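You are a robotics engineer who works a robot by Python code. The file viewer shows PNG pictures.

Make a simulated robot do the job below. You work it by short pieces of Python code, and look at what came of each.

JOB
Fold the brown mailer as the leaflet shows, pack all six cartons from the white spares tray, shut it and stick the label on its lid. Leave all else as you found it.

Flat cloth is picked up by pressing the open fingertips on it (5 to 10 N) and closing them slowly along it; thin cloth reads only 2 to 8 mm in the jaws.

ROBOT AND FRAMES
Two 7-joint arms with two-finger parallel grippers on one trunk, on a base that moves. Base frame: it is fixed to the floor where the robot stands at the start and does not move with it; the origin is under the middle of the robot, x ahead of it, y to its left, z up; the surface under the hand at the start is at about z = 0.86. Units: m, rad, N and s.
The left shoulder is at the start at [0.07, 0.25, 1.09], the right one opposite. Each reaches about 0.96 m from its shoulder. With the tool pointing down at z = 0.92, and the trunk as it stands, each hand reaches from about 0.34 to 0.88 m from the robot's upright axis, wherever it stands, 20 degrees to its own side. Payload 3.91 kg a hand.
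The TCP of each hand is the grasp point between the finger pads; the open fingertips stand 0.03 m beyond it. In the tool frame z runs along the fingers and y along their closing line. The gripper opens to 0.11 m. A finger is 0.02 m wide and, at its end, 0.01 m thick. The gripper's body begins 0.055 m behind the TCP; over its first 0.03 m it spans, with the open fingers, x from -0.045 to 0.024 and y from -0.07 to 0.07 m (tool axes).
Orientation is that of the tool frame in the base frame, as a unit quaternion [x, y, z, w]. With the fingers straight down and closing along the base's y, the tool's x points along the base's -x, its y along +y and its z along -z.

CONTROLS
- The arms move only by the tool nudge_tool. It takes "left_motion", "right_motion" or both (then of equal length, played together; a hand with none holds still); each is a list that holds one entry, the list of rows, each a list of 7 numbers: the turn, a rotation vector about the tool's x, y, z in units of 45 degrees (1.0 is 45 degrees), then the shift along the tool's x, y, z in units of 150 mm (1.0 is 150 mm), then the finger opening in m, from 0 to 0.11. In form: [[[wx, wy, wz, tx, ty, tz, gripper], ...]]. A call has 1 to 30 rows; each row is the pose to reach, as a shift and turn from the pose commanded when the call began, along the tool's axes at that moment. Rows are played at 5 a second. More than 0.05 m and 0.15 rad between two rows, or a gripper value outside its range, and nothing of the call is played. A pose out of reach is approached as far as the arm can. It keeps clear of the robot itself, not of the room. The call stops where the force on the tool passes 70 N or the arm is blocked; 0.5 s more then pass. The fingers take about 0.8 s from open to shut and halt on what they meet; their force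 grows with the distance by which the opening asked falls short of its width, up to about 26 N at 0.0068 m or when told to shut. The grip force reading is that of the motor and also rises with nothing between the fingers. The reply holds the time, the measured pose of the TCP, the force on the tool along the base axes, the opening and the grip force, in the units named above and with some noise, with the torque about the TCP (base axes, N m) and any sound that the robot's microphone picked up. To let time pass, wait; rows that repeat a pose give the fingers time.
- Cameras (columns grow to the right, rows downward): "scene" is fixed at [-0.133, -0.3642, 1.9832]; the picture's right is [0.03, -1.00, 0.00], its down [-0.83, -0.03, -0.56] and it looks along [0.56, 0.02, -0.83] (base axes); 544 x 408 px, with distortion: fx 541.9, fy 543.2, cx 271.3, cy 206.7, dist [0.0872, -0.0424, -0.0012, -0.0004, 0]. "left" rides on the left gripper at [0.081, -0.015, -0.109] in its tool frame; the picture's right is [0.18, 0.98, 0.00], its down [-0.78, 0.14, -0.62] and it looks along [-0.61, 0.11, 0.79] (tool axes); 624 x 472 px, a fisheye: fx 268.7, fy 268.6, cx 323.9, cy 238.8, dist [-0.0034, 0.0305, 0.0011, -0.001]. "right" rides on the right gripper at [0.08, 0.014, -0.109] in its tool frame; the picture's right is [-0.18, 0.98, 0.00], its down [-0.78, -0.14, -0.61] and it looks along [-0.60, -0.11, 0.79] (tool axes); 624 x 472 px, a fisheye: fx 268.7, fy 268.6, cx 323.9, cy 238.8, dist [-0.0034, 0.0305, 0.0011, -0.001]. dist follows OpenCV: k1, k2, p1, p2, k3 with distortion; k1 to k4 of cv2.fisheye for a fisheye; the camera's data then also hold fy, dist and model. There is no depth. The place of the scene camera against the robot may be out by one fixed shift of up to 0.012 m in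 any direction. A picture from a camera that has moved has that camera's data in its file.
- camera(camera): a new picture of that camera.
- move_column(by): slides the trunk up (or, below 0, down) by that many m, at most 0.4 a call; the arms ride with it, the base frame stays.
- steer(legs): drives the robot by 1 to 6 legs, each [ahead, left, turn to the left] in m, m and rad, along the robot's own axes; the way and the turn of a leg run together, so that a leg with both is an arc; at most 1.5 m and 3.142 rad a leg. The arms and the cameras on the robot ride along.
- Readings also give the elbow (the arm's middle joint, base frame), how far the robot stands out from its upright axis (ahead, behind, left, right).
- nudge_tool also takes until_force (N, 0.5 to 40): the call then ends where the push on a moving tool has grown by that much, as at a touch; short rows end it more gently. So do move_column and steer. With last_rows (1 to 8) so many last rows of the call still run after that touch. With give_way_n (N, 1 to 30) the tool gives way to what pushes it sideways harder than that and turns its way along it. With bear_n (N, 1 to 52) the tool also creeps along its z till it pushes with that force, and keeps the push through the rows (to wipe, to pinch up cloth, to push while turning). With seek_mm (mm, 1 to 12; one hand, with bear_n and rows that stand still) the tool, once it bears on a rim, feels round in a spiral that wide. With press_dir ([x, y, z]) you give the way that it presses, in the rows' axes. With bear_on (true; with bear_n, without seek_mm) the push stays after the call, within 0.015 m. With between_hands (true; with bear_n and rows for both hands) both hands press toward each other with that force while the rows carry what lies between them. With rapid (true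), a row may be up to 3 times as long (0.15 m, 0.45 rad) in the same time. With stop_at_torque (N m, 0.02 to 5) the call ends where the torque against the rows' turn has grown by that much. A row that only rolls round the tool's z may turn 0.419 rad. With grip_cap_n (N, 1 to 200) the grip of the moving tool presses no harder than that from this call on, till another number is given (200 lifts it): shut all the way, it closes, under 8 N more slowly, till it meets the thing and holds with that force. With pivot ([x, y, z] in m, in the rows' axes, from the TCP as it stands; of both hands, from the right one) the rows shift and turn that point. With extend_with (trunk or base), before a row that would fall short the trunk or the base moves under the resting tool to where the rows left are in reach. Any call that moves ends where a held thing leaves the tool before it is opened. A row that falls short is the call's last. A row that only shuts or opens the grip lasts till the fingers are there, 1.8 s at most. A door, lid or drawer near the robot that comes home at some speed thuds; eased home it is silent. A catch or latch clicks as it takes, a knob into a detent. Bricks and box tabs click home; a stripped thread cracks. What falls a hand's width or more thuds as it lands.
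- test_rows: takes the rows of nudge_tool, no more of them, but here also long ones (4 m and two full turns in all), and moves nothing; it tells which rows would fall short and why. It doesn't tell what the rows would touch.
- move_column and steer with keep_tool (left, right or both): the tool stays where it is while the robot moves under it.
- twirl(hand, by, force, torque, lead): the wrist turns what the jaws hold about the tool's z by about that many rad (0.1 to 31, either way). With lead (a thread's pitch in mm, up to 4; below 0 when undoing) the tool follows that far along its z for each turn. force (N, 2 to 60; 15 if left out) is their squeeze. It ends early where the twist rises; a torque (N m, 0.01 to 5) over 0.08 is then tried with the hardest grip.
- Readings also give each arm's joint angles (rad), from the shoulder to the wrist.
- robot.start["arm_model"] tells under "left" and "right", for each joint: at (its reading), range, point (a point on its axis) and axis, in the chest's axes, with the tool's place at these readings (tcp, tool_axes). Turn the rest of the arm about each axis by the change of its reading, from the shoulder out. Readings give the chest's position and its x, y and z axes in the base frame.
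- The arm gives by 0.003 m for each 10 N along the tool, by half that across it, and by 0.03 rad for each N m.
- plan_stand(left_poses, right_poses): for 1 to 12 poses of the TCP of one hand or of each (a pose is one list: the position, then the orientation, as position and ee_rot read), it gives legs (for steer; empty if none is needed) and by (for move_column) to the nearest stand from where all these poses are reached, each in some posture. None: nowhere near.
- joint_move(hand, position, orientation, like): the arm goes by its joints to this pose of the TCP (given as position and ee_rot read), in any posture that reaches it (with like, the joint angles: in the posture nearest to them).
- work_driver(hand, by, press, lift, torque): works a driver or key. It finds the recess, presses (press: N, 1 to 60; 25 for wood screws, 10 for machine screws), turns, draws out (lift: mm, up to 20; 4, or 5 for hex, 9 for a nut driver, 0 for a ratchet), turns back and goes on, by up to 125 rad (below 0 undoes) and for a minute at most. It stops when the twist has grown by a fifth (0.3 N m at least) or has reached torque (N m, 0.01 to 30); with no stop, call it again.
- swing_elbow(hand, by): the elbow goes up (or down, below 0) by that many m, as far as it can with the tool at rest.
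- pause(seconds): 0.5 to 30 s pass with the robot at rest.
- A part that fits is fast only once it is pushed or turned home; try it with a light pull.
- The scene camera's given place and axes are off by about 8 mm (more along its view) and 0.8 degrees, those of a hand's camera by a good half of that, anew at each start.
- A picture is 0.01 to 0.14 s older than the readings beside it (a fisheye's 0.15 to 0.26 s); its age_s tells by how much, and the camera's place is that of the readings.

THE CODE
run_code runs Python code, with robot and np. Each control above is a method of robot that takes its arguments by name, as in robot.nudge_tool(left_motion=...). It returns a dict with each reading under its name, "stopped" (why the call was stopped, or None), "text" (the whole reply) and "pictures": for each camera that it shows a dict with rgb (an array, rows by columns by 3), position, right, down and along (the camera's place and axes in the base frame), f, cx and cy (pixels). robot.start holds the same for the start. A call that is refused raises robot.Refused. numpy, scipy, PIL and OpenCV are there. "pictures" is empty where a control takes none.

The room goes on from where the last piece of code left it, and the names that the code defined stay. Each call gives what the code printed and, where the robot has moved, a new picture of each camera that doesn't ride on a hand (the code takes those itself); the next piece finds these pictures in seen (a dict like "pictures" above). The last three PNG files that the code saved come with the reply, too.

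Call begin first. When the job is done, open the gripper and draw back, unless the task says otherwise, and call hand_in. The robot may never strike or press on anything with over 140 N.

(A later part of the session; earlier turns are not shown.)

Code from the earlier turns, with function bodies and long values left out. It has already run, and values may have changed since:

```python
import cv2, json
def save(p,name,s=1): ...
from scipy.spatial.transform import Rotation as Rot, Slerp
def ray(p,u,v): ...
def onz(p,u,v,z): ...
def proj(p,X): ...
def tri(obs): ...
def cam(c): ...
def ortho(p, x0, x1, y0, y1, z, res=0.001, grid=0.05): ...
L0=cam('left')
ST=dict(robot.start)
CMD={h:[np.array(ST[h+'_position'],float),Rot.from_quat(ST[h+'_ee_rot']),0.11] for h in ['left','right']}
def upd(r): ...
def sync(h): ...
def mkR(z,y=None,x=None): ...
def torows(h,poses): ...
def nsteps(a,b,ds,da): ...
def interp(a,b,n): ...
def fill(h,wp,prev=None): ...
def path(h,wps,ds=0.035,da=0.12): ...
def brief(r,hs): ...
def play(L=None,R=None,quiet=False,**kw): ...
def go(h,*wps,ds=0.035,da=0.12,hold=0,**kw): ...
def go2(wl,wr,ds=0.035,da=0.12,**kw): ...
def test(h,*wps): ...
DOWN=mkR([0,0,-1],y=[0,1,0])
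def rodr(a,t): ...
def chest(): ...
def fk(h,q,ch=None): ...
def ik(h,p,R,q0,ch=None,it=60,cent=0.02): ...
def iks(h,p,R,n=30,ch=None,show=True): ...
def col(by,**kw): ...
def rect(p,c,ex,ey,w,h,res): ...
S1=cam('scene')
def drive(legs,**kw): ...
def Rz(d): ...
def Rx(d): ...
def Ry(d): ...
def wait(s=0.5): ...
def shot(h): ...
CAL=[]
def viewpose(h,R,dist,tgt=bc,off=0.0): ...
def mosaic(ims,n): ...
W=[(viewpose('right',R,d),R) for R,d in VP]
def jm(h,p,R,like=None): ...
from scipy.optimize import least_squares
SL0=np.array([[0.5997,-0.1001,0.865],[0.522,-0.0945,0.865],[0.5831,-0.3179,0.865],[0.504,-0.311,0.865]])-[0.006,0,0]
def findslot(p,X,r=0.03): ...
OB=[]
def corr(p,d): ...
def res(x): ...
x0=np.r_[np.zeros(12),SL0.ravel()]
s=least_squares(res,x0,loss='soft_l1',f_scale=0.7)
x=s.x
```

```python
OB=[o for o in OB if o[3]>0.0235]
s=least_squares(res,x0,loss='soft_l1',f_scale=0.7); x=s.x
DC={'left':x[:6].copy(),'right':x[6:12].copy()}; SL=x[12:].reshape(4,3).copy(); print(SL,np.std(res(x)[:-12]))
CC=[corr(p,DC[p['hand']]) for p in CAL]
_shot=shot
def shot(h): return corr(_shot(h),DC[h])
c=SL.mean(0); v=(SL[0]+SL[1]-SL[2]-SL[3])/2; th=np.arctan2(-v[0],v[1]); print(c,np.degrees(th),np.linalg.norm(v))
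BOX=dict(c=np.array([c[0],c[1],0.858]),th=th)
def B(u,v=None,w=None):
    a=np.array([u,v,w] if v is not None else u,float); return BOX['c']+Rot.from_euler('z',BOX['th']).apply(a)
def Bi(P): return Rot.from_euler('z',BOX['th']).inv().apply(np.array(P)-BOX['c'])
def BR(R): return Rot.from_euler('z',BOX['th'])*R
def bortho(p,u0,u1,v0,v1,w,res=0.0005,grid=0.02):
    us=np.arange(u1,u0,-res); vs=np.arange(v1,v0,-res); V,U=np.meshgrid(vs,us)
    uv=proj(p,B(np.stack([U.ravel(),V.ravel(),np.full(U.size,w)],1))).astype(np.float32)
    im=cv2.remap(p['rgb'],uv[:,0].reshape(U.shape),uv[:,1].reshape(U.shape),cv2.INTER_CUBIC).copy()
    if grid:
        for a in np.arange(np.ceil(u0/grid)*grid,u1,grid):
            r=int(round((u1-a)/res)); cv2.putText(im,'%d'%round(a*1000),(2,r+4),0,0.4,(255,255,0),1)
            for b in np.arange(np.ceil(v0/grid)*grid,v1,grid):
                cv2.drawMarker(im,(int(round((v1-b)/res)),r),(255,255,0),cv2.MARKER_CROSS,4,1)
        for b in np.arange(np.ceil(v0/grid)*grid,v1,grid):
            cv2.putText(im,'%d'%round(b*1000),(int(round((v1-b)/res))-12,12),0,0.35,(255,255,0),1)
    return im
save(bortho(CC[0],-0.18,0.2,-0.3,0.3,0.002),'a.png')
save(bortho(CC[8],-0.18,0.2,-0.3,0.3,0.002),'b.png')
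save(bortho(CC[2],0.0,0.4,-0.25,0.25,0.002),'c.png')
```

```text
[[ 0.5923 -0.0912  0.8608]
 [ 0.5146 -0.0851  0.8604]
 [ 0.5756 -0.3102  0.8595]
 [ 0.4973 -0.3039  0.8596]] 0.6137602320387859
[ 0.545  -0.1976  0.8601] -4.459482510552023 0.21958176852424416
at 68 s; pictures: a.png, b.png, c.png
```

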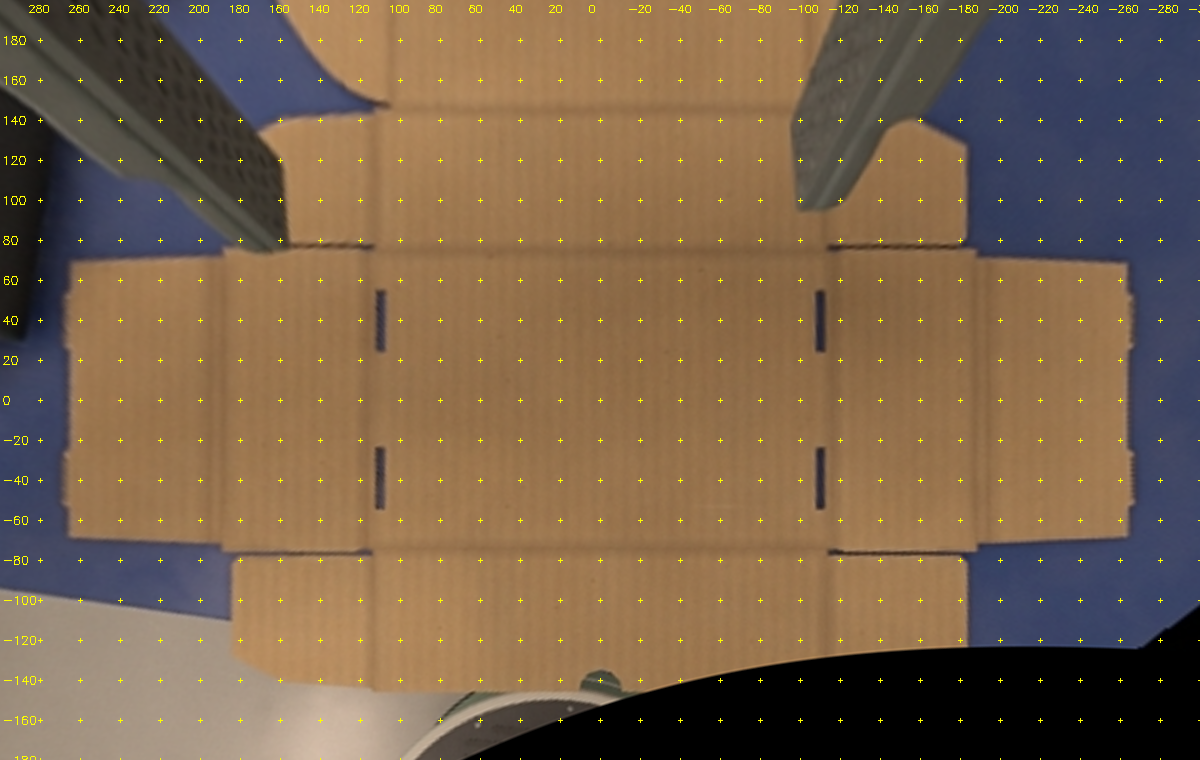

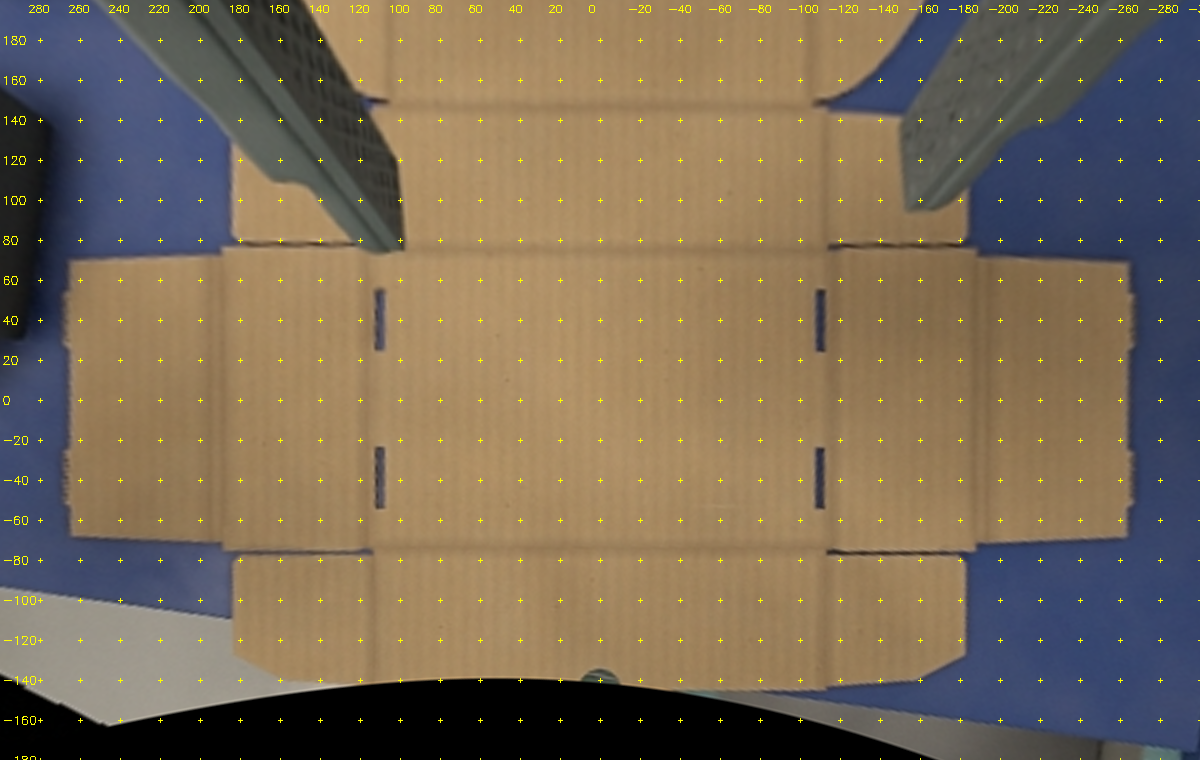

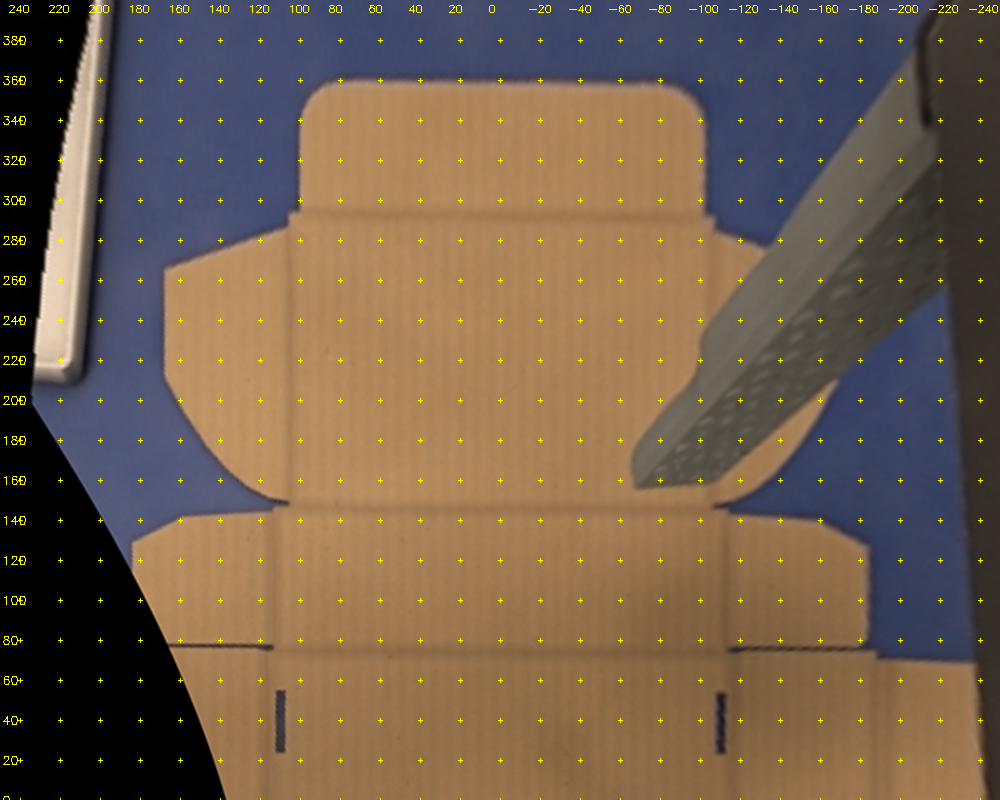

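```python
sync('left');sync('right')
pL=np.array([0.56,-0.10,1.0]); 
Rr=Rx(50)*Rz(90)*DOWN
pR=viewpose('right',Rr,0.25,pL+[0,0,0.03],off=-15); print(pR)
test('right',(pR,Rr))
go('left',(np.array([0.54,-0.08,1.1]),),(pL,Rz(-90)*DOWN,0.0))
```

```text
[ 0.574  -0.2106  1.0654]
every row is in reach
L p=[ 0.5601 -0.1021  1.0006] err=[ 0.1 -2.1  0.6] ae=0.008 F=[-0.4, 0.2, 0.6] T=[0.0, -0.01, 0.0] w=0.0 g=20.1
left joints allow a turn about the tool's z of: [2.793, -3.142]
at 73 s; pictures: scene
```

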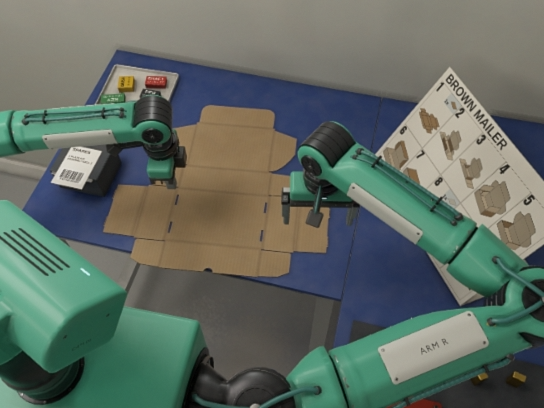

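```python
Rr=Rx(55)*Rz(90)*DOWN
pR=viewpose('right',Rr,0.27,pL+[0,0,0.0],off=0); print(pR)
r=test('right',(pR,Rr))
go('right',(pR,Rr))
G1=shot('right')
def vrect(p,c,ex,w,h,res=0.0003,grid=0.01):
    im=rect(p,c,ex,[0,0,-1],w,h,res).copy()
    for a in np.arange(-np.floor(w/2/grid)*grid,w/2,grid):
        for b in np.arange(-np.floor(h/2/grid)*grid,h/2,grid):
            cv2.drawMarker(im,(int(round((a+w/2)/res)),int(round((b+h/2)/res))),(255,255,0) if abs(a)>1e-6 and abs(b)>1e-6 else (255,0,0),cv2.MARKER_CROSS,4,1)
    return im
tp=np.array(ST['left_position'])
a=vrect(G1,tp+[0,-0.01,0.04],[1,0,0],0.2,0.2)
go('left',(None,Rz(0)*DOWN))
G2=shot('right');tp=np.array(ST['left_position'])
b=vrect(G2,tp+[0,-0.005,0.04],[1,0,0],0.2,0.2)
save(np.hstack([a,b]),'a.png'); save(mosaic([G1,G2],2),'b.png',1.5)
```

```text
[ 0.574  -0.218   1.0962]
every row is in reach
R p=[ 0.5728 -0.2173  1.0971] err=[-1.2  0.7  0.9] ae=0.006 F=[-0.2, 0.5, -0.3] T=[-0.01, -0.02, 0.04] w=0.1101 g=0.0
right joints allow a turn about the tool's z of: [4.363, -2.094]
L p=[ 0.5618 -0.1031  1.0003] err=[ 1.8 -3.1  0.3] ae=0.006 F=[-0.5, 0.3, -0.1] T=[0.03, -0.02, 0.0] w=0.0 g=20.2
left joints allow a turn about the tool's z of: [4.363, -1.571]
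at 81 s; pictures: scene, a.png, b.png
```

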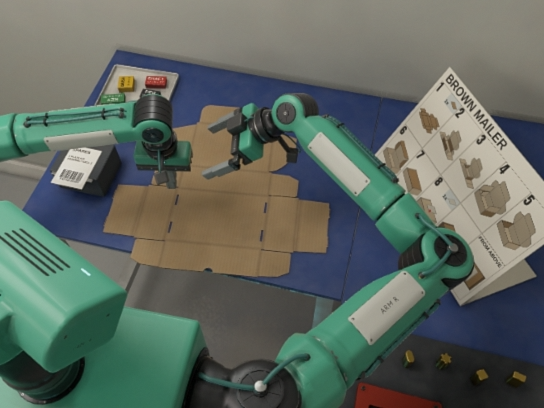

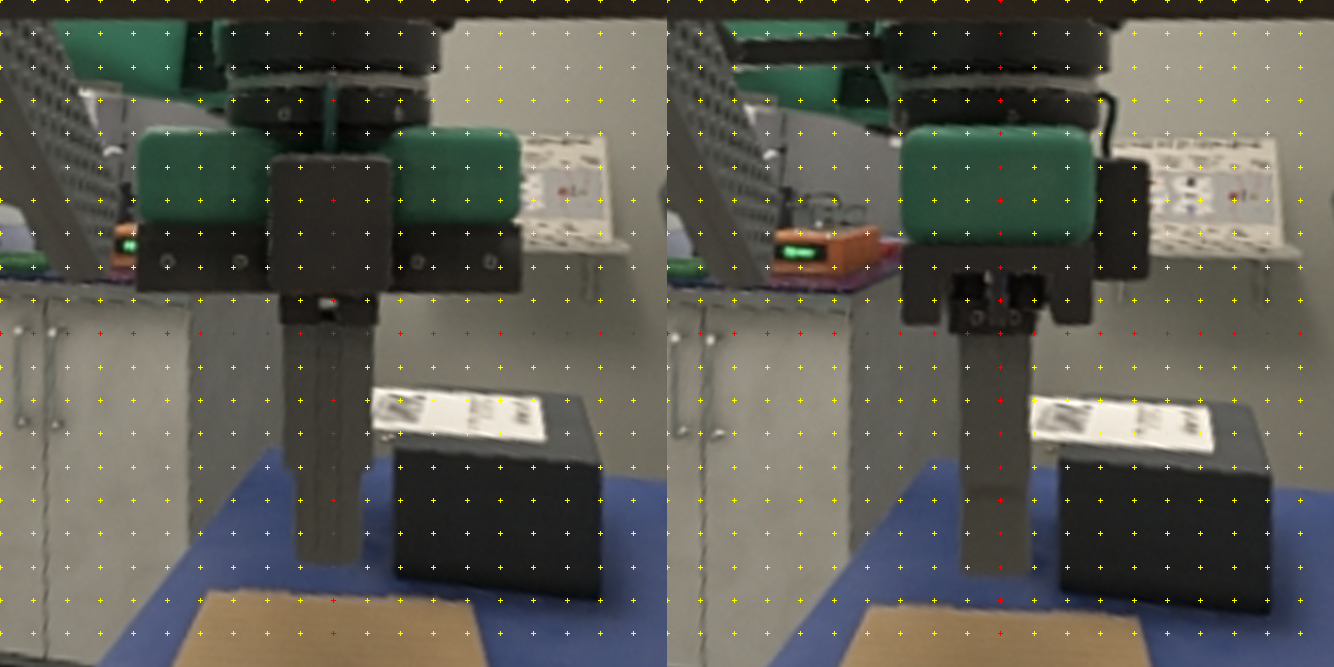

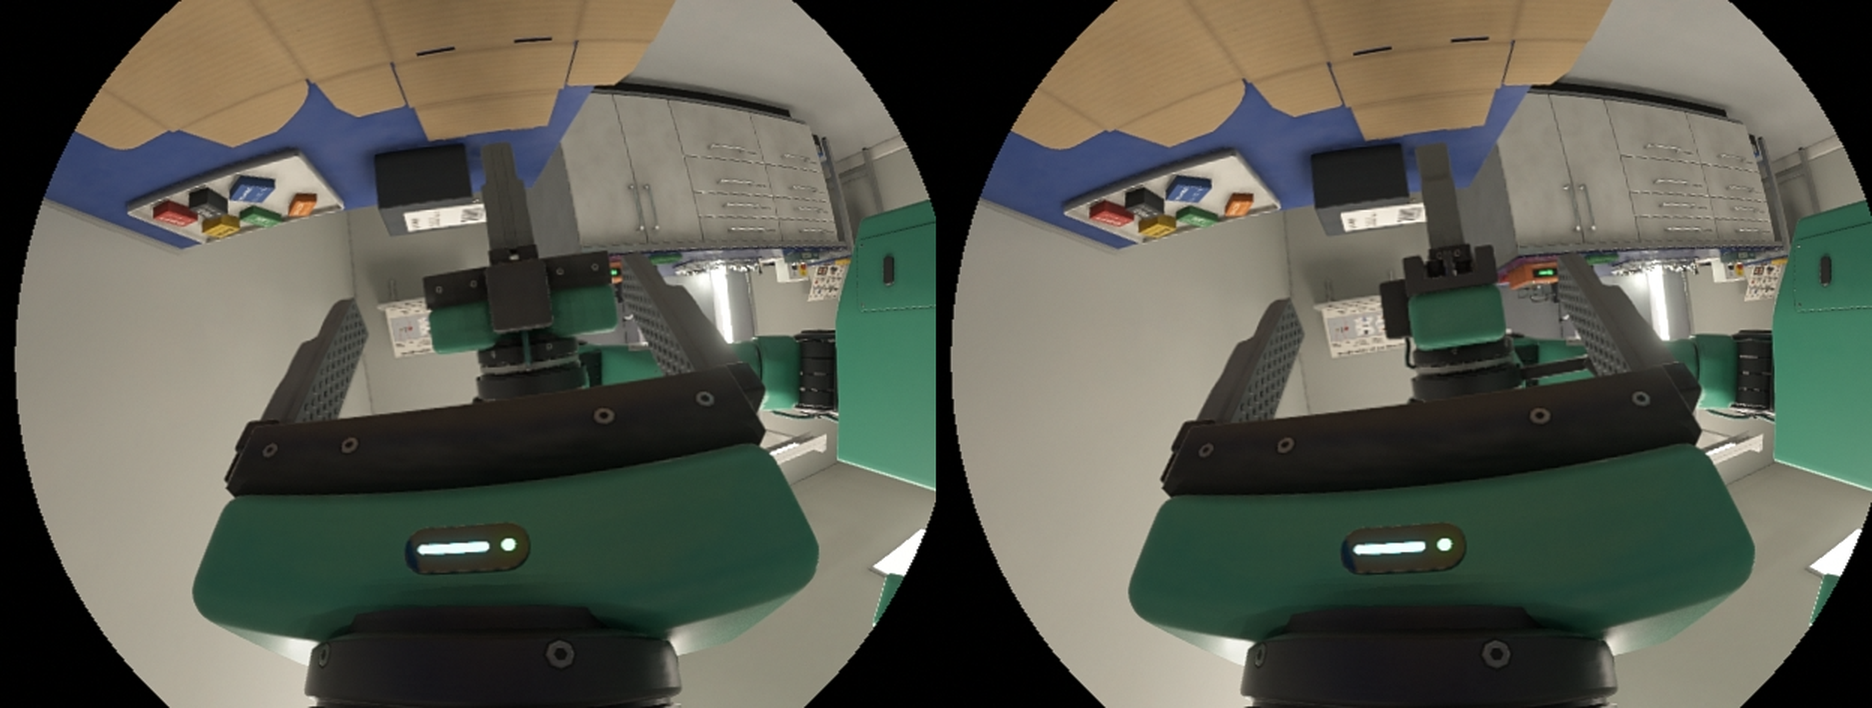

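```python
sync('left');sync('right')
go2([(np.array([0.45,0.08,1.1]),)],[(np.array([0.40,-0.45,1.12]),Rz(30)*DOWN)])
# panels: name:(parent, hinge point, axis (positive folds up/in), polygon) in flat mm
def mir(P): return [(u,-v) for u,v in P]
PAN={'base':(None,None,None,[(-74.5,-117),(74.5,-117),(74.5,117),(-74.5,117)]),
 'F':('base',(-74.5,0),(0,1),[(-74.5,113),(-146,113),(-146,-113),(-74.5,-113)]),
 'K':('base',(74.5,0),(0,-1),[(74.5,113),(146.5,113),(146.5,-113),(74.5,-113)]),
 'lid':('K',(146.5,0),(0,-1),[(146.5,106),(293,106),(293,-106),(146.5,-106)]),
 'tuck':('lid',(293,0),(0,-1),[(293,101),(339,101),(353,95),(359.5,81),(359.5,-81),(353,-95),(339,-101),(293,-101)])}
for sn,sg in (('L',1),('R',-1)):
    m=(lambda P:P) if sg>0 else mir
    PAN['eF'+sn]=('F',(0,113*sg),(sg,0),m([(-77,113),(-77,184),(-128,184),(-140,159),(-143,113)]))
    PAN['eK'+sn]=('K',(0,113*sg),(sg,0),m([(77.5,113),(77.5,184),(128,184),(141,159),(144,113)]))
    PAN['o'+sn]=('base',(0,117*sg),(sg,0),m([(-75.5,117),(-75.5,188.5),(75.5,188.5),(75.5,117)]))
    PAN['s'+sn]=('o'+sn,(0,188.5*sg),(sg,0),m([(-72,188.5),(-72,195),(72,195),(72,188.5)]))
    PAN['i'+sn]=('s'+sn,(0,195*sg),(sg,0),m([(-72,195),(-69,264),(69,264),(72,195)]))
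    PAN['d'+sn]=('lid',(0,106*sg),(sg,0),m([(149,106),(152,120),(162,135),(182,152),(212,168),(266,168),(286,106)]))
ANG={k:0.0 for k in PAN}
def ptf(n,A):
    par,hp,ax,_=PAN[n]
    if par is None: return np.eye(3),np.zeros(3)
    R,t=ptf(par,A); Q=rodr(np.array([ax[0],ax[1],0.]),np.radians(A[n])); h=np.array([hp[0],hp[1],1.0])/1000
    return R@Q,R@(h-Q@h)+t
def ppt(n,u,v,A=None,w=1.0):
    R,t=ptf(n,A or ANG); return R@(np.array([u,v,w])/1000)+t
def ppoly(n,A=None):
    R,t=ptf(n,A or ANG); return np.array([R@np.array([u/1000,v/1000,0.001])+t for u,v in PAN[n][3]])
def overlay(p,A=None,s=2,crop=None,names=None):
    im=cv2.resize(p['rgb'],None,fx=s,fy=s,interpolation=cv2.INTER_CUBIC).copy()
    for n in (names if names is not None else PAN):
        P=ppoly(n,A); Q=np.vstack([np.linspace(P[i],P[(i+1)%len(P)],10) for i in range(len(P))])
        uv=(proj(p,B(Q))+0.5)*s-0.5
        cv2.polylines(im,[np.round(uv*8).astype(np.int32)],True,(0,255,255),1,cv2.LINE_AA,3)
    if crop: im=im[int(crop[1]*s):int(crop[3]*s),int(crop[0]*s):int(crop[2]*s)]
    return im
from scipy.ndimage import map_coordinates
S=cam('scene')
def brown(p):
    im=p['rgb'].astype(float); return im[...,0]-im[...,2]
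OUT=[('iL',1),('iR',1),('iL',0),('iR',0),('iL',2),('iR',2),('tuck',3),('tuck',0),('tuck',6),('dL',4),('dR',4),('dL',5),('dR',5),('eKL',1),('eKR',1),('eFR',1),('eFL',1),('eKL',3),('eKR',3),('eFR',3)]
def edgeobs(p,edges,rng,A=None):
    g=p['rgb'].astype(float); g=0.7*g[...,0]+0.3*g[...,1]; O=[]
    for n,i in edges:
        P=ppoly(n,A); a,b=P[i],P[(i+1)%len(P)]
        for t in (0.2,0.35,0.5,0.65,0.8):
            X=a+(b-a)*t; q=proj(p,B(np.array([X,X+(b-a)*0.01]))); d=q[1]-q[0]; d/=np.linalg.norm(d); nn=np.array([-d[1],d[0]])
            ss=np.arange(-rng,rng+.01,0.25); pts=q[0]+ss[:,None]*nn
            v=sum(map_coordinates(g,[pts[:,1]+k*d[1],pts[:,0]+k*d[0]],order=1) for k in (-1,0,1))/3
            gr=np.abs(v[6:]-v[:-6]); k=gr.argmax()
            if gr[k]>20:
                w=np.clip(gr-gr[k]*0.6,0,None)*(np.abs(np.arange(len(gr))-k)<8); O.append((n,i,t,q[0]+nn*(w@ss[3:-3])/w.sum(),nn))
    return O
def eres(p,O,A=None):
    PP={n:ppoly(n,A) for n in set(o[0] for o in O)}
    X=np.array([PP[n][i]+(PP[n][(i+1)%len(PP[n])]-PP[n][i])*t for n,i,t,_,_ in O])
    return ((proj(p,B(X))-np.array([o[3] for o in O]))*np.array([o[4] for o in O])).sum(1)
sl=np.array([[354,399],[340,454],[531,415],[523,471]])/2-0.25
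d=least_squares(lambda d:np.r_[(proj(corr(S,d),SL)-sl).ravel(),d[:3]/0.01*0.3,d[3:]/0.014*0.3],np.zeros(6)).x
for rng in (4,3):
    O=edgeobs(corr(S,d),OUT,rng)
    d=least_squares(lambda d:np.r_[eres(corr(S,d),O),d[:3]/0.01*0.3,d[3:]/0.014*0.3],d,loss='soft_l1',f_scale=0.4).x
    print(d,len(O),np.std(eres(corr(S,d),O)))
DC['scene']=d
def scene(): return corr(cam('scene'),DC['scene'])
S=scene()
save(overlay(S,s=4,crop=(60,70,360,310)),'a.png')
```

```text
L p=[0.4486 0.0814 1.098 ] err=[-1.4  1.4 -2. ] ae=0.002 F=[-0.2, 0.5, 1.1] T=[0.02, -0.01, 0.02] w=0.0 g=20.5
R p=[ 0.3996 -0.4528  1.1199] err=[-0.4 -2.8 -0.1] ae=0.006 F=[-0.4, -0.3, -0.5] T=[0.0, 0.03, 0.02] w=0.1101 g=0.0
left joints allow a turn about the tool's z of: [4.538, -1.396] | right joints allow a turn about the tool's z of: [2.618, -3.316]
[-0.0091  0.0104  0.0035 -0.0191 -0.0057  0.0005] 95 0.3750264836004093
[-0.0091  0.0103  0.0035 -0.0191 -0.0057  0.0005] 95 0.3362300939815045
at 84 s; pictures: scene, a.png
```

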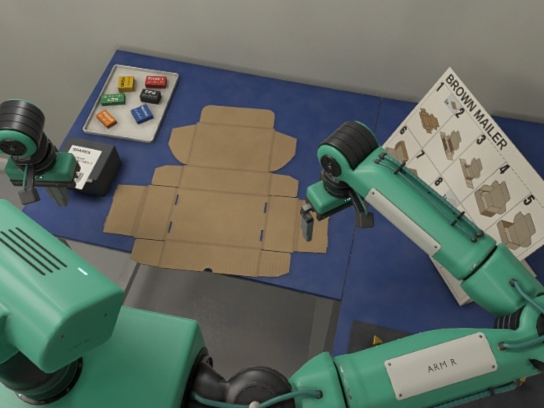

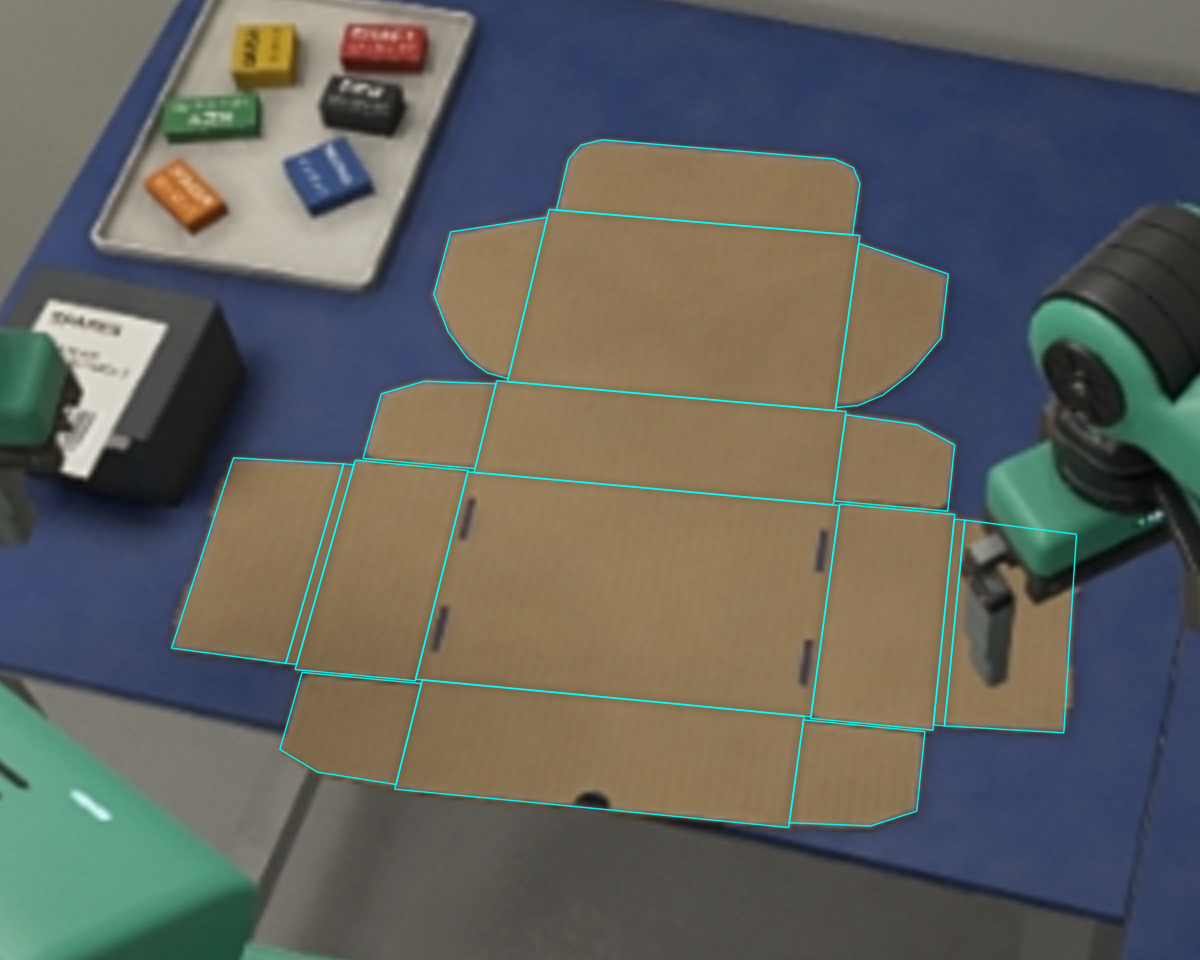

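```python
def tip(h): return np.array(ST[h+'_position'])+Rot.from_quat(ST[h+'_ee_rot']).apply([0,0,0.03])
def T(P,R,g=None,off=(0,0,0.03)):
    # pose with tool point off at box-frame point P (mm), R in box frame
    Rw=BR(R); return (B(np.array(P,float)/1000)-Rw.apply(off),Rw,g)
def btip(h,off=(0,0,0.03)): return np.round(Bi(np.array(ST[h+'_position'])+Rot.from_quat(ST[h+'_ee_rot']).apply(off))*1000,1)
def touch(h,d,f=3,step=0.002):
    r=go(h,(CMD[h][0]+np.array(d),),ds=step,until_force=f)
    sync(h); r2=wait(0.6); print('  touch tip',btip(h),'F',ST[h+'_wrist_force']); return r
sync('right')
RH=Rz(90)*DOWN
go('right',T((0,-300,80),RH,0.0),T((0,-300,14),RH,0.0))
r=touch('right',[0,0,-0.025],4,0.0012); print(r['text'])
go('right',T((0,-300,25),RH),T((0,-60,25),RH),T((0,-60,12),RH))
r=touch('right',[0,0,-0.025],4,0.0012)
```

```text
R p=[ 0.5211 -0.4965  0.9019] err=[-0.5  0.2 -0.1] ae=0.007 F=[-0.8, 0.1, -0.4] T=[-0.01, -0.01, -0.01] w=0.0 g=20.2
right joints allow a turn about the tool's z of: [3.84, -2.094]
R p=[ 0.5222 -0.4951  0.89  ] err=[ 0.6  1.6 13. ] ae=0.005 F=[0.2, 0.0, 0.7] T=[0.02, -0.01, -0.02] w=0.0 g=20.8
STOP stopped in row 14 (right hand): the force on the tool changed by as much as was asked; the commanded pose now lies on the row's line, as far along as the tool got right joints allow a turn about the tool's z of: [3.84, -2.094] | stopped in row 14 (right hand): the force on the tool changed by as much as was asked; the commanded pose now lies on the row's line, as far along as the tool got
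  touch tip [  -0.3 -298.     1.9] F [0.5, 0.3, 0.4]
time: 90.0
left_position: [0.448, 0.0814, 1.098]
left_ee_rot: [0.0, 1.0, 0.003, -0.001]
left_wrist_force: [-0.2, -0.6, -1.0]
left_torque: [0.0, 0.0, 0.01]
left_width: 0.0
left_grasp_force: 20.6
left_joint angles: [1.517, 0.977, -1.271, 2.306, 1.717, -1.785, 1.511]
left_elbow: [0.4038, 0.4391, 1.2098]
right_position: [0.5222, -0.4951, 0.89]
right_ee_rot: [-0.678, 0.735, -0.001, -0.002]
right_wrist_force: [0.2, 0.0, 0.7]
right_torque: [0.02, -0.01, -0.02]
right_width: 0.0
right_grasp_force: 20.8
right_joint angles: [1.342, 0.96, -1.611, 1.707, 1.4, -1.367, -0.895]
right_elbow: [0.2061, -0.6796, 1.1634]
right joints allow a turn about the tool's z of: [3.84, -2.094]
trunk travel left (down, up): [-0.653, 0.287]
robot x, y, heading: [0.0031, -0.072, -0.17]
stands out: [0.645, 0.29, 0.646, 0.641]
chest position: [0.004, -0.0705, 1.2173]
chest axes: [[0.9852, -0.1716, -0.0035], [0.1716, 0.9852, 0.0002], [0.0034, -0.0008, 1.0]]
stopped in row 14 (right hand): the force on the tool changed by as much as was asked; the commanded pose now lies on the row's line, as far along as the tool got
R p=[ 0.5421 -0.257   0.8993] err=[ 1.8  0.4 -0.7] ae=0.003 F=[0.1, -0.6, -0.5] T=[0.03, 0.01, -0.03] w=0.0 g=20.7
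right joints allow a turn about the tool's z of: [3.491, -2.443]
R p=[ 0.5396 -0.2566  0.8942] err=[-0.7  0.8 19.2] ae=0.003 F=[-0.6, -0.5, 0.1] T=[0.0, 0.06, 0.02] w=0.0 g=20.4
STOP stopped in row 9 (right hand): the force on the tool changed by as much as was asked; the commanded pose now lies on the row's line, as far along as the tool got right joints allow a turn about the tool's z of: [3.491, -2.443] | stopped in row 9 (right hand): the force on the tool changed by as much as was asked; the commanded pose now lies on the row's line, as far along as the tool got
  touch tip [ -0.8 -59.2   6.2] F [0.1, 0.1, -0.1]
at 96 s; pictures: scene
```

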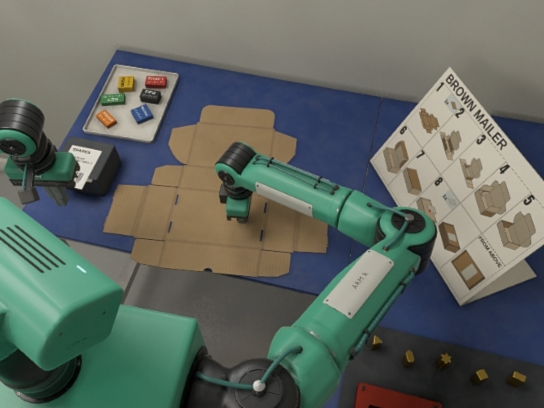

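```python
def F(h): return np.array(ST[h+'_wrist_force'],float)
def bF(h): return np.round(Rot.from_euler('z',BOX['th']).inv().apply(F(h)),1)
def creep(h,d,fmax,n=12,show=True):
    d=np.array(d,float); u=d/np.linalg.norm(d)
    for i in range(n):
        go(h,(CMD[h][0]+d,),hold=3,quiet=True)
        if show: print(btip(h),bF(h),np.round(Bi(CMD[h][0]+CMD[h][1].apply([0,0,0.03]))*1000,1))
        if -F(h)@u>fmax: break
creep('right',[0,0,-0.0008],8)
```

```text
[ -0.7 -59.5   6.1] [-0.1  0.7  2.8] [ -0.8 -59.2   5.4]
[ -0.6 -59.5   6.1] [0.  0.  3.8] [ -0.8 -59.2   4.6]
[ -0.6 -59.5   6.1] [-0.2 -0.7  4.5] [ -0.8 -59.2   3.8]
[ -0.6 -59.5   6. ] [-1.2 -0.1  6.9] [ -0.8 -59.2   3. ]
[ -0.6 -59.5   6. ] [-0.5 -1.   6.9] [ -0.8 -59.2   2.2]
[ -0.7 -59.5   6. ] [-1.4  1.4  8.5] [ -0.8 -59.2   1.4]
at 101 s; pictures: scene
```

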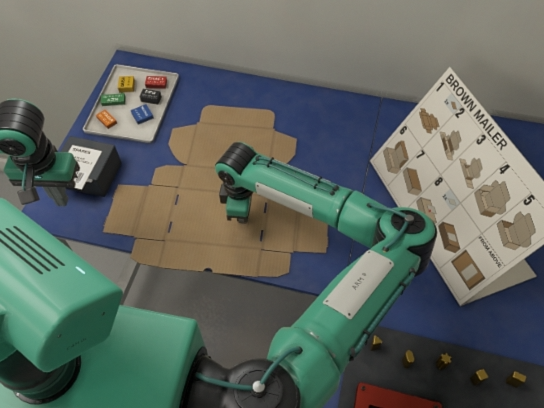

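```python
BOX['c'][2]=0.860
def probe(h,u,v,R,w0=7,wup=22):
    sync(h); a=btip(h); go(h,T((a[0],a[1],wup),R),T((u,v,wup),R),T((u,v,w0),R),quiet=True)
    creep(h,[0,0,-0.0012],4,show=False); print((u,v),btip(h),bF(h),'ee',np.degrees((BR(R).inv()*Rot.from_quat(ST[h+'_ee_rot'])).as_rotvec()).round(2))
probe('right',40,-240,RH)
probe('right',100,-240,RH)
probe('right',230,-200,RH)
probe('right',230,-140,RH)
probe('right',0,0,RH)
sync('right'); go('right',T((0,0,30),RH))
```

```text
(40, -240) [  40.2 -239.8    3.6] [-0.4  1.9  4.5] ee [-0.08 -0.08 -0.33]
(100, -240) [ 101.9 -240.5    0.1] [-1.2 -0.2  6.8] ee [0.09 0.24 0.16]
(230, -200) [ 230.  -201.3    0.6] [0.5 1.2 4.4] ee [ 0.  0. -0.]
(230, -140) [ 229.9 -138.9    2.4] [ 0.7 -0.2  5.3] ee [ 0.  0. -0.]
(0, 0) [-1.1  0.3  3. ] [-1.   0.7  4.3] ee [-0.17 -0.16 -0.  ]
R p=[ 0.5447 -0.1969  0.9182] err=[-0.3  0.7 -1.8] ae=0.004 F=[-0.3, -0.2, -0.6] T=[0.0, 0.0, 0.01] w=0.0 g=20.5
right joints allow a turn about the tool's z of: [3.491, -2.618]
at 127 s; pictures: scene
```

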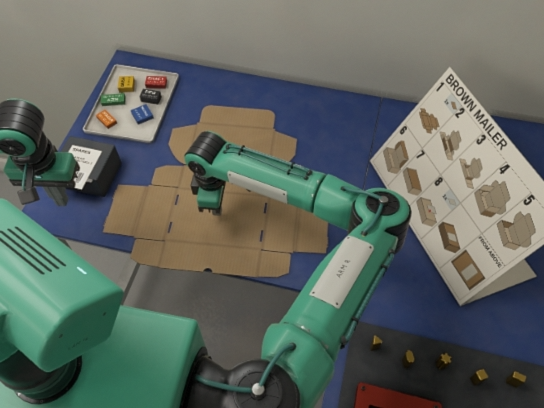

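```python
from scipy.spatial import cKDTree
def boxpts(x0,x1,y0,y1,z0,z1,s):
    g=[np.linspace(a,b,max(2,int(np.ceil((b-a)/s))+1)) for a,b in ((x0,x1),(y0,y1),(z0,z1))]
    I=np.stack(np.meshgrid(*[np.arange(len(a)) for a in g],indexing='ij'),-1).reshape(-1,3)
    keep=np.any((I==0)|(I==np.array([len(a)-1 for a in g])),1)
    return np.stack([g[k][I[keep,k]] for k in range(3)],1)/1000
def cylpts(r,z0,z1,s=10):
    return np.array([(r*np.cos(a),r*np.sin(a),z) for z in np.arange(z0,z1+1,s) for a in np.arange(0,6.28,s/r)])/1000
_hc={}
def handpts(h,g):
    k=(h,round(g,3))
    if k in _hc: return _hc[k]
    a=g*500; cy=-15 if h=='left' else 14
    f=np.vstack([boxpts(-10,10,a,a+10,2,30,3),boxpts(-10,10,a,a+14,-45,2,3),boxpts(-13,13,a,a+16,-55,-42,5)])
    D=dict(fp=f,fm=f*[1,-1,1],body=np.vstack([boxpts(-26,26,-56,56,-100,-52,6),boxpts(-45,-24,-17,17,-95,-55,6)]),
      cam=np.vstack([boxpts(62,104,cy-18,cy+18,-138,-96,7),boxpts(30,85,cy-8,cy+8,-138,-120,7)]),
      wrist=np.vstack([cylpts(36,-150,-100),cylpts(55,-235,-150)]))
    _hc[k]=D; return D
def worldpts(h,pose):
    p,R,g=pose; return {k:R.apply(v)+p for k,v in handpts(h,g).items()}
def polydist(P,poly):
    poly=np.array(poly,float)/1000; a=poly; b=np.roll(poly,-1,0); d=b-a
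    q=P[:,None,:2]-a[None]; t=np.clip((q*d).sum(2)/(d*d).sum(1),0,1)
    e=np.linalg.norm(q-t[...,None]*d,axis=2).min(1)
    cr=d[:,0]*q[...,1]-d[:,1]*q[...,0]; ins=(cr>=0).all(1)|(cr<=0).all(1); e[ins]=0
    return np.hypot(e,P[:,2]-0.0015)-0.0015
OBST={}
def obst_d(P):
    out={}
    for n,(c,th,hs) in OBST.items():
        q=np.abs(Rot.from_euler('z',-th).apply(P-c))-hs
        out[n]=(np.linalg.norm(np.maximum(q,0),axis=1)+np.minimum(q.max(1),0)).min()
    return out
def clear(h,pose,A=None,other=None,thr=0.008,skip=()):
    W=worldpts(h,pose); out={}
    for k,P in W.items():
        Q=Bi(P)
        for n in PAN:
            R,t=ptf(n,A or ANG); q=(Q-t)@R
            if np.abs(q[:,2]).min()>thr+0.003: continue
            d=polydist(q[np.abs(q[:,2])<thr+0.003],PAN[n][3]).min()
            if d<thr: out[k+'-'+n]=d
        for n,d in obst_d(P).items():
            if d<(thr if n=='table' else 0.02): out[k+'-'+n]=d
    o='left' if h=='right' else 'right'
    WO=worldpts(o,other or CMD[o]); d=cKDTree(np.vstack(list(WO.values()))).query(np.vstack(list(W.values())),distance_upper_bound=0.03)[0].min()
    if d<0.02: out['HANDS']=d
    return {k:round(v*1000,1) for k,v in out.items() if not any(s in k for s in skip)}
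def chk(h,*wps,A=None,skip=(),other=None,thr=0.008):
    worst={}
    for i,P in enumerate(path(h,wps,0.012,0.08)):
        for k,v in clear(h,P,A,other,thr,skip).items():
            if k not in worst or v<worst[k][0]: worst[k]=(float(v),i)
    print('chk',h,worst); return worst
S=scene()
# dispenser corners in left calibration views and scene
save(mosaic([cv2.resize(CC[8]['rgb'][120:320,460:624],None,fx=4,fy=4,interpolation=cv2.INTER_CUBIC),cv2.resize(corr(L0,DC['left'])['rgb'][90:290,330:494],None,fx=4,fy=4,interpolation=cv2.INTER_CUBIC)],2),'a.png')
save(ortho(corr(S1,DC['scene']),0.3,1.15,-0.7,0.35,0.86),'b.png')
```

```text
at 127 s; pictures: a.png, b.png
```

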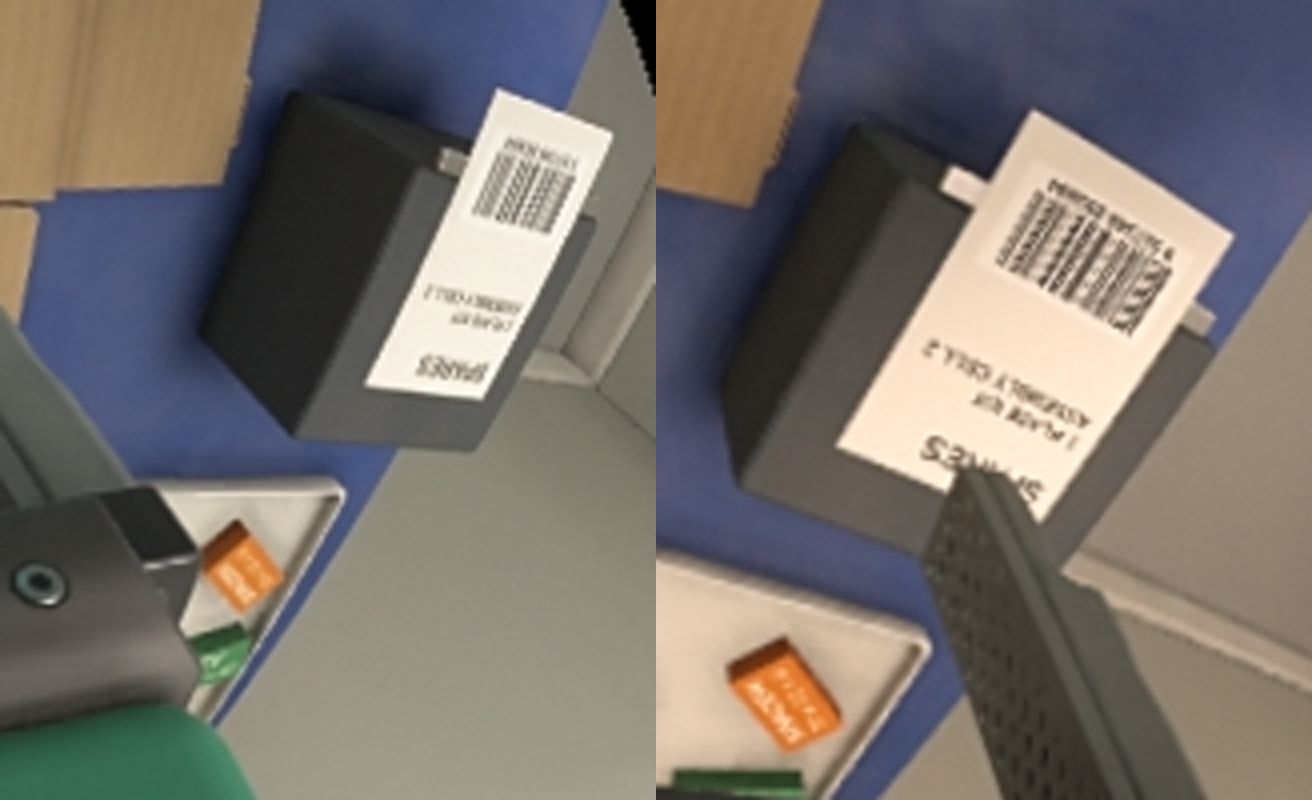

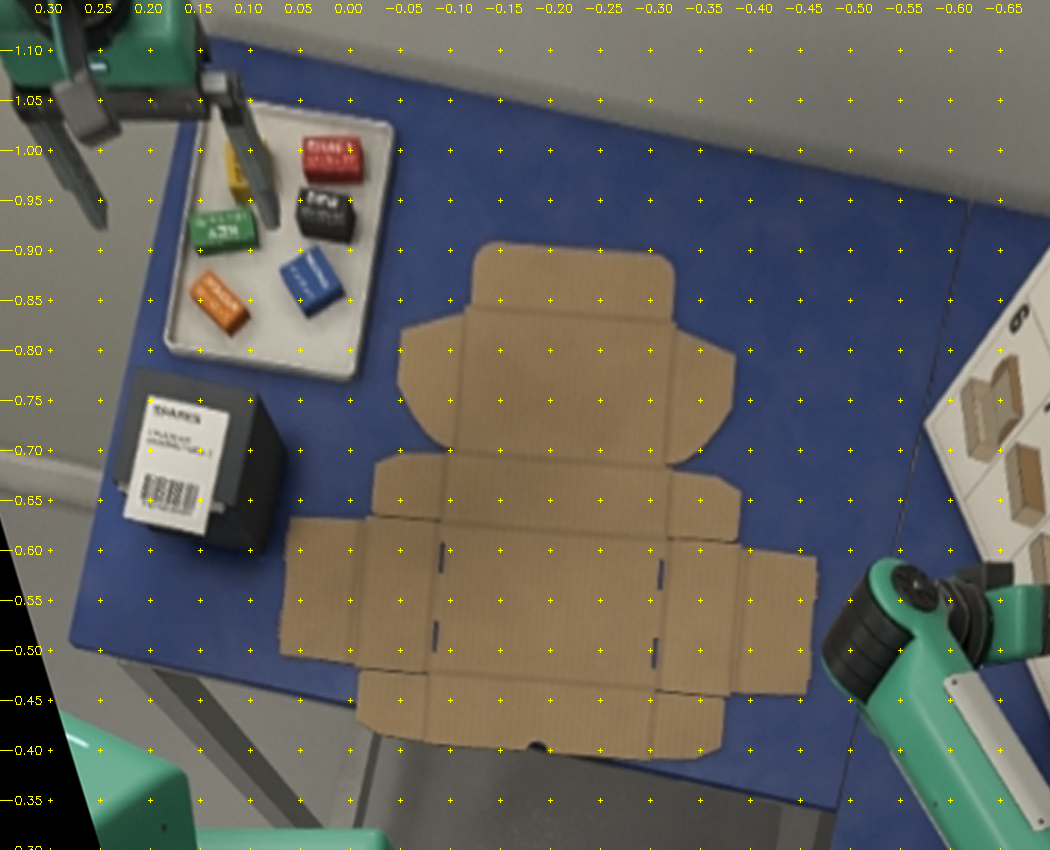

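```python
La=corr(L0,DC['left']); Ra=CC[8]
f1=lambda x,y:(Ra,460+(x+.5)/4-.5,120+(y+.5)/4-.5); f2=lambda x,y:(La,330+(x-656+.5)/4-.5,90+(y+.5)/4-.5)
for n,a,b in [('lab fr',(498,89),(1035,110)),('lab fl',(613,131),(1235,235)),('lab br',(364,386),(835,447)),('top br',(295,437),(738,487)),('top fr',(420,168),(897,175)),('top fl',(596,220),(1216,347)),('bot fr',(293,92),(858,123)),('bot br',(198,332),(720,385))]:
    print(n,tri([f1(*a),f2(*b)]))
tth=np.radians(-12.2)
def tb(x,y): return np.array([x,y,0])
e0=np.array([0.505,0.28,0]); ux=Rot.from_euler('z',tth).apply([1,0,0]); uy=Rot.from_euler('z',tth).apply([0,1,0])
OBST['table']=(e0+ux*0.31-uy*0.6+[0,0,0.81],tth,np.array([0.31,0.6,0.05]))
OBST['disp']=(np.array([0.655,0.125,0.9]),tth,np.array([0.07,0.06,0.045]))
OBST['tray']=(np.array([0.905,0.07,0.875]),np.radians(-10),np.array([0.13,0.1,0.02]))
OBST['leaf']=(np.array([0.51,-0.77,1.0]),np.radians(22),np.array([0.24,0.11,0.17]))
OBST['wall']=(e0+ux*0.75-uy*0.6+[0,0,1],tth,np.array([0.1,1.5,1]))
print(Bi(e0),Bi(e0-uy*0.5))
RHo=Rz(180)*DOWN
RP=Rz(-15)*Ry(-45)*DOWN
test('right',T((25,0,40),Rz(100)*DOWN),T((25,0,10),RHo))
def arc(n,u,v,angs,w=0.0,A=None):
    out=[]
    for a in angs:
        A2=dict(A or ANG); A2[n]=a; out.append(ppt(n,u,v,A2,w)*1000)
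    return out
UC=(-0.01,0,0.03) # upper tip edge
w0=[T((-185,75,40),RP,0.0,UC),T((-160,75,-8),RP,0.0,UC),T((-138,75,-8),RP,0.0,UC)]
chk('left',*w0)
test('left',*w0,T((-60,75,50),RP,0.0,UC))
```

```text
lab fr (array([0.5688, 0.1164, 0.9333]), [0.0003, 0.0003])
lab fl (array([0.585 , 0.1921, 0.9325]), [0.0, 0.0])
lab br (array([0.6802, 0.0894, 0.9358]), [0.0001, 0.0001])
top br (array([0.7009, 0.0645, 0.9334]), [0.0002, 0.0002])
top fr (array([0.5952, 0.0835, 0.936 ]), [0.0005, 0.0005])
top fl (array([0.6216, 0.2026, 0.9315]), [0.0004, 0.0004])
bot fr (array([0.5973, 0.0885, 0.8616]), [0.0008, 0.0008])
bot br (array([0.7019, 0.0655, 0.8603]), [0.0003, 0.0003])
[-0.077  0.473 -0.86 ] [-0.1443 -0.0224 -0.86  ]
every row is in reach
chk left {'fp-F': (-1.1, 30), 'fm-F': (0.1, 30), 'fp-table': (5.6, 30), 'fm-table': (6.9, 30)}
left hand would fall short: row 1, 2 (row 1: joint 4 at its end (1 is at the shoulder); short by 0.174 m and 0.541 rad; another posture of the arm reaches the last pose; with extend_with the robot looks for a place from which the rows are in reach)
at 127 s; pictures: scene
```

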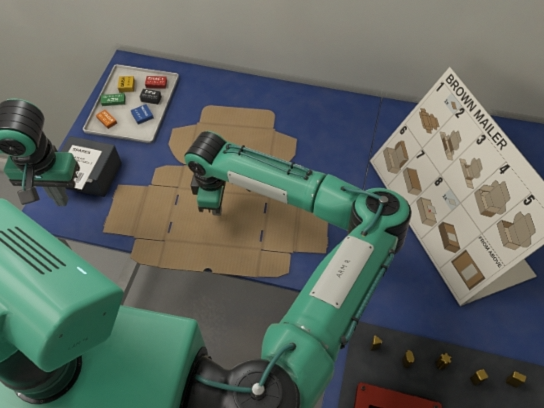

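```python
def tilt(head,t,roll=0): return Rz(head)*Ry(-t)*Rz(roll)*DOWN
for hd,t,roll in [(-45,45,0),(-45,35,0),(-15,30,0),(-60,45,0),(-45,45,180),(-45,45,-90)]:
    RP=tilt(hd,t,roll); print(hd,t,roll)
    test('left',T((-185,85,80),RP,0.0,UC),T((-160,85,-10),RP,0.0,UC),T((-138,85,-10),RP,0.0,UC),T((-60,85,50),RP,0.0,UC))
```

```text
-45 45 0
left hand would fall short: row 1, 2, 3 (row 1: joint 4 at its end (1 is at the shoulder); short by 0.152 m and 0.733 rad; another posture of the arm reaches the last pose; with extend_with the robot looks for a place from which the rows are in reach)
-45 35 0
left hand would fall short: row 1, 2 (row 1: joint 4 at its end (1 is at the shoulder); short by 0.128 m and 0.576 rad; another posture of the arm reaches the last pose; with extend_with the robot looks for a place from which the rows are in reach)
-15 30 0
left hand would fall short: row 1 (row 1: joint 4 at its end (1 is at the shoulder); short by 0.098 m and 0.244 rad; another posture of the arm reaches the last pose; with extend_with the robot looks for a place from which the rows are in reach)
-60 45 0
left hand would fall short: row 1, 2, 3 (row 1: joint 4 at its end (1 is at the shoulder); short by 0.145 m and 0.838 rad; another posture of the arm reaches the last pose; with extend_with the robot looks for a place from which the rows are in reach)
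-45 45 180
left hand would fall short: row 1, 2 (row 1: joint 4, 7 at its end (1 is at the shoulder); short by 0.095 m and 0.96 rad; another posture of the arm reaches the last pose; with extend_with the robot looks for a place from which the rows are in reach)
-45 45 -90
left hand would fall short: row 1, 2, 3 (row 1: joint 4 at its end (1 is at the shoulder); short by 0.15 m and 1.641 rad; another posture of the arm reaches the last pose; with extend_with the robot looks for a place from which the rows are in reach)
at 127 s; pictures: scene
```

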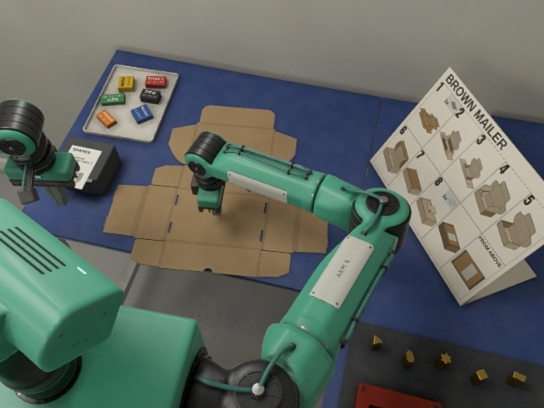

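```python
sync('right'); go('right',T((25,0,60),RH),quiet=True)
drive([[-0.08,0,0]])
for hd,t,roll in [(-15,45,0),(-30,45,0),(-15,35,0)]:
    RP=tilt(hd,t,roll); print(hd,t,roll)
    test('left',T((-185,85,80),RP,0.0,UC),T((-160,85,-10),RP,0.0,UC),T((-138,85,-10),RP,0.0,UC),T((-60,85,50),RP,0.0,UC))
```

```text
L p=[0.3708 0.0939 1.0979] err=[0. 0. 0.] ae=0.000 F=[-0.2, 0.2, 0.3] T=[0.01, 0.01, 0.01] w=0.0 g=20.5
R p=[ 0.4927 -0.1881  0.9515] err=[0. 0. 0.] ae=0.000 F=[-0.2, 0.3, -0.1] T=[-0.02, 0.02, -0.03] w=0.0 g=20.3
[-0.0796, -0.0544, -0.176] [-0.073, -0.0562, 1.2168]
-15 45 0
every row is in reach
-30 45 0
every row is in reach
-15 35 0
every row is in reach
at 131 s; pictures: scene
```

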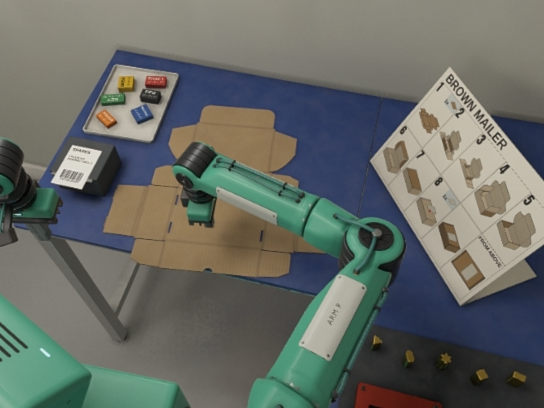

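```python
go('right',T((25,0,50),Rz(135)*DOWN,0.10),T((25,0,25),RHo,0.10),quiet=True)
sync('right'); go('right',T((25,0,8),RHo,0.10))
P=shot('right'); save(overlay(P,s=2),'a.png')
def press(h,f=15,n=14):
    creep(h,[0,0,-0.002],f,n,show=False); print('press',btip(h),bF(h),ST[h+'_torque'])
press('right',14)
```

```text
R p=[ 0.5688 -0.1998  0.8977] err=[-1.1 -0.3 -0.3] ae=0.007 F=[0.3, -0.6, -0.5] T=[0.01, 0.01, 0.0] w=0.0994 g=0.0
right joints allow a turn about the tool's z of: [5.236, -0.698]
press [24.7  0.   3.4] [-4.7 -1.8 16.7] [0.08, 0.15, -0.09]
at 142 s; pictures: scene, a.png
```

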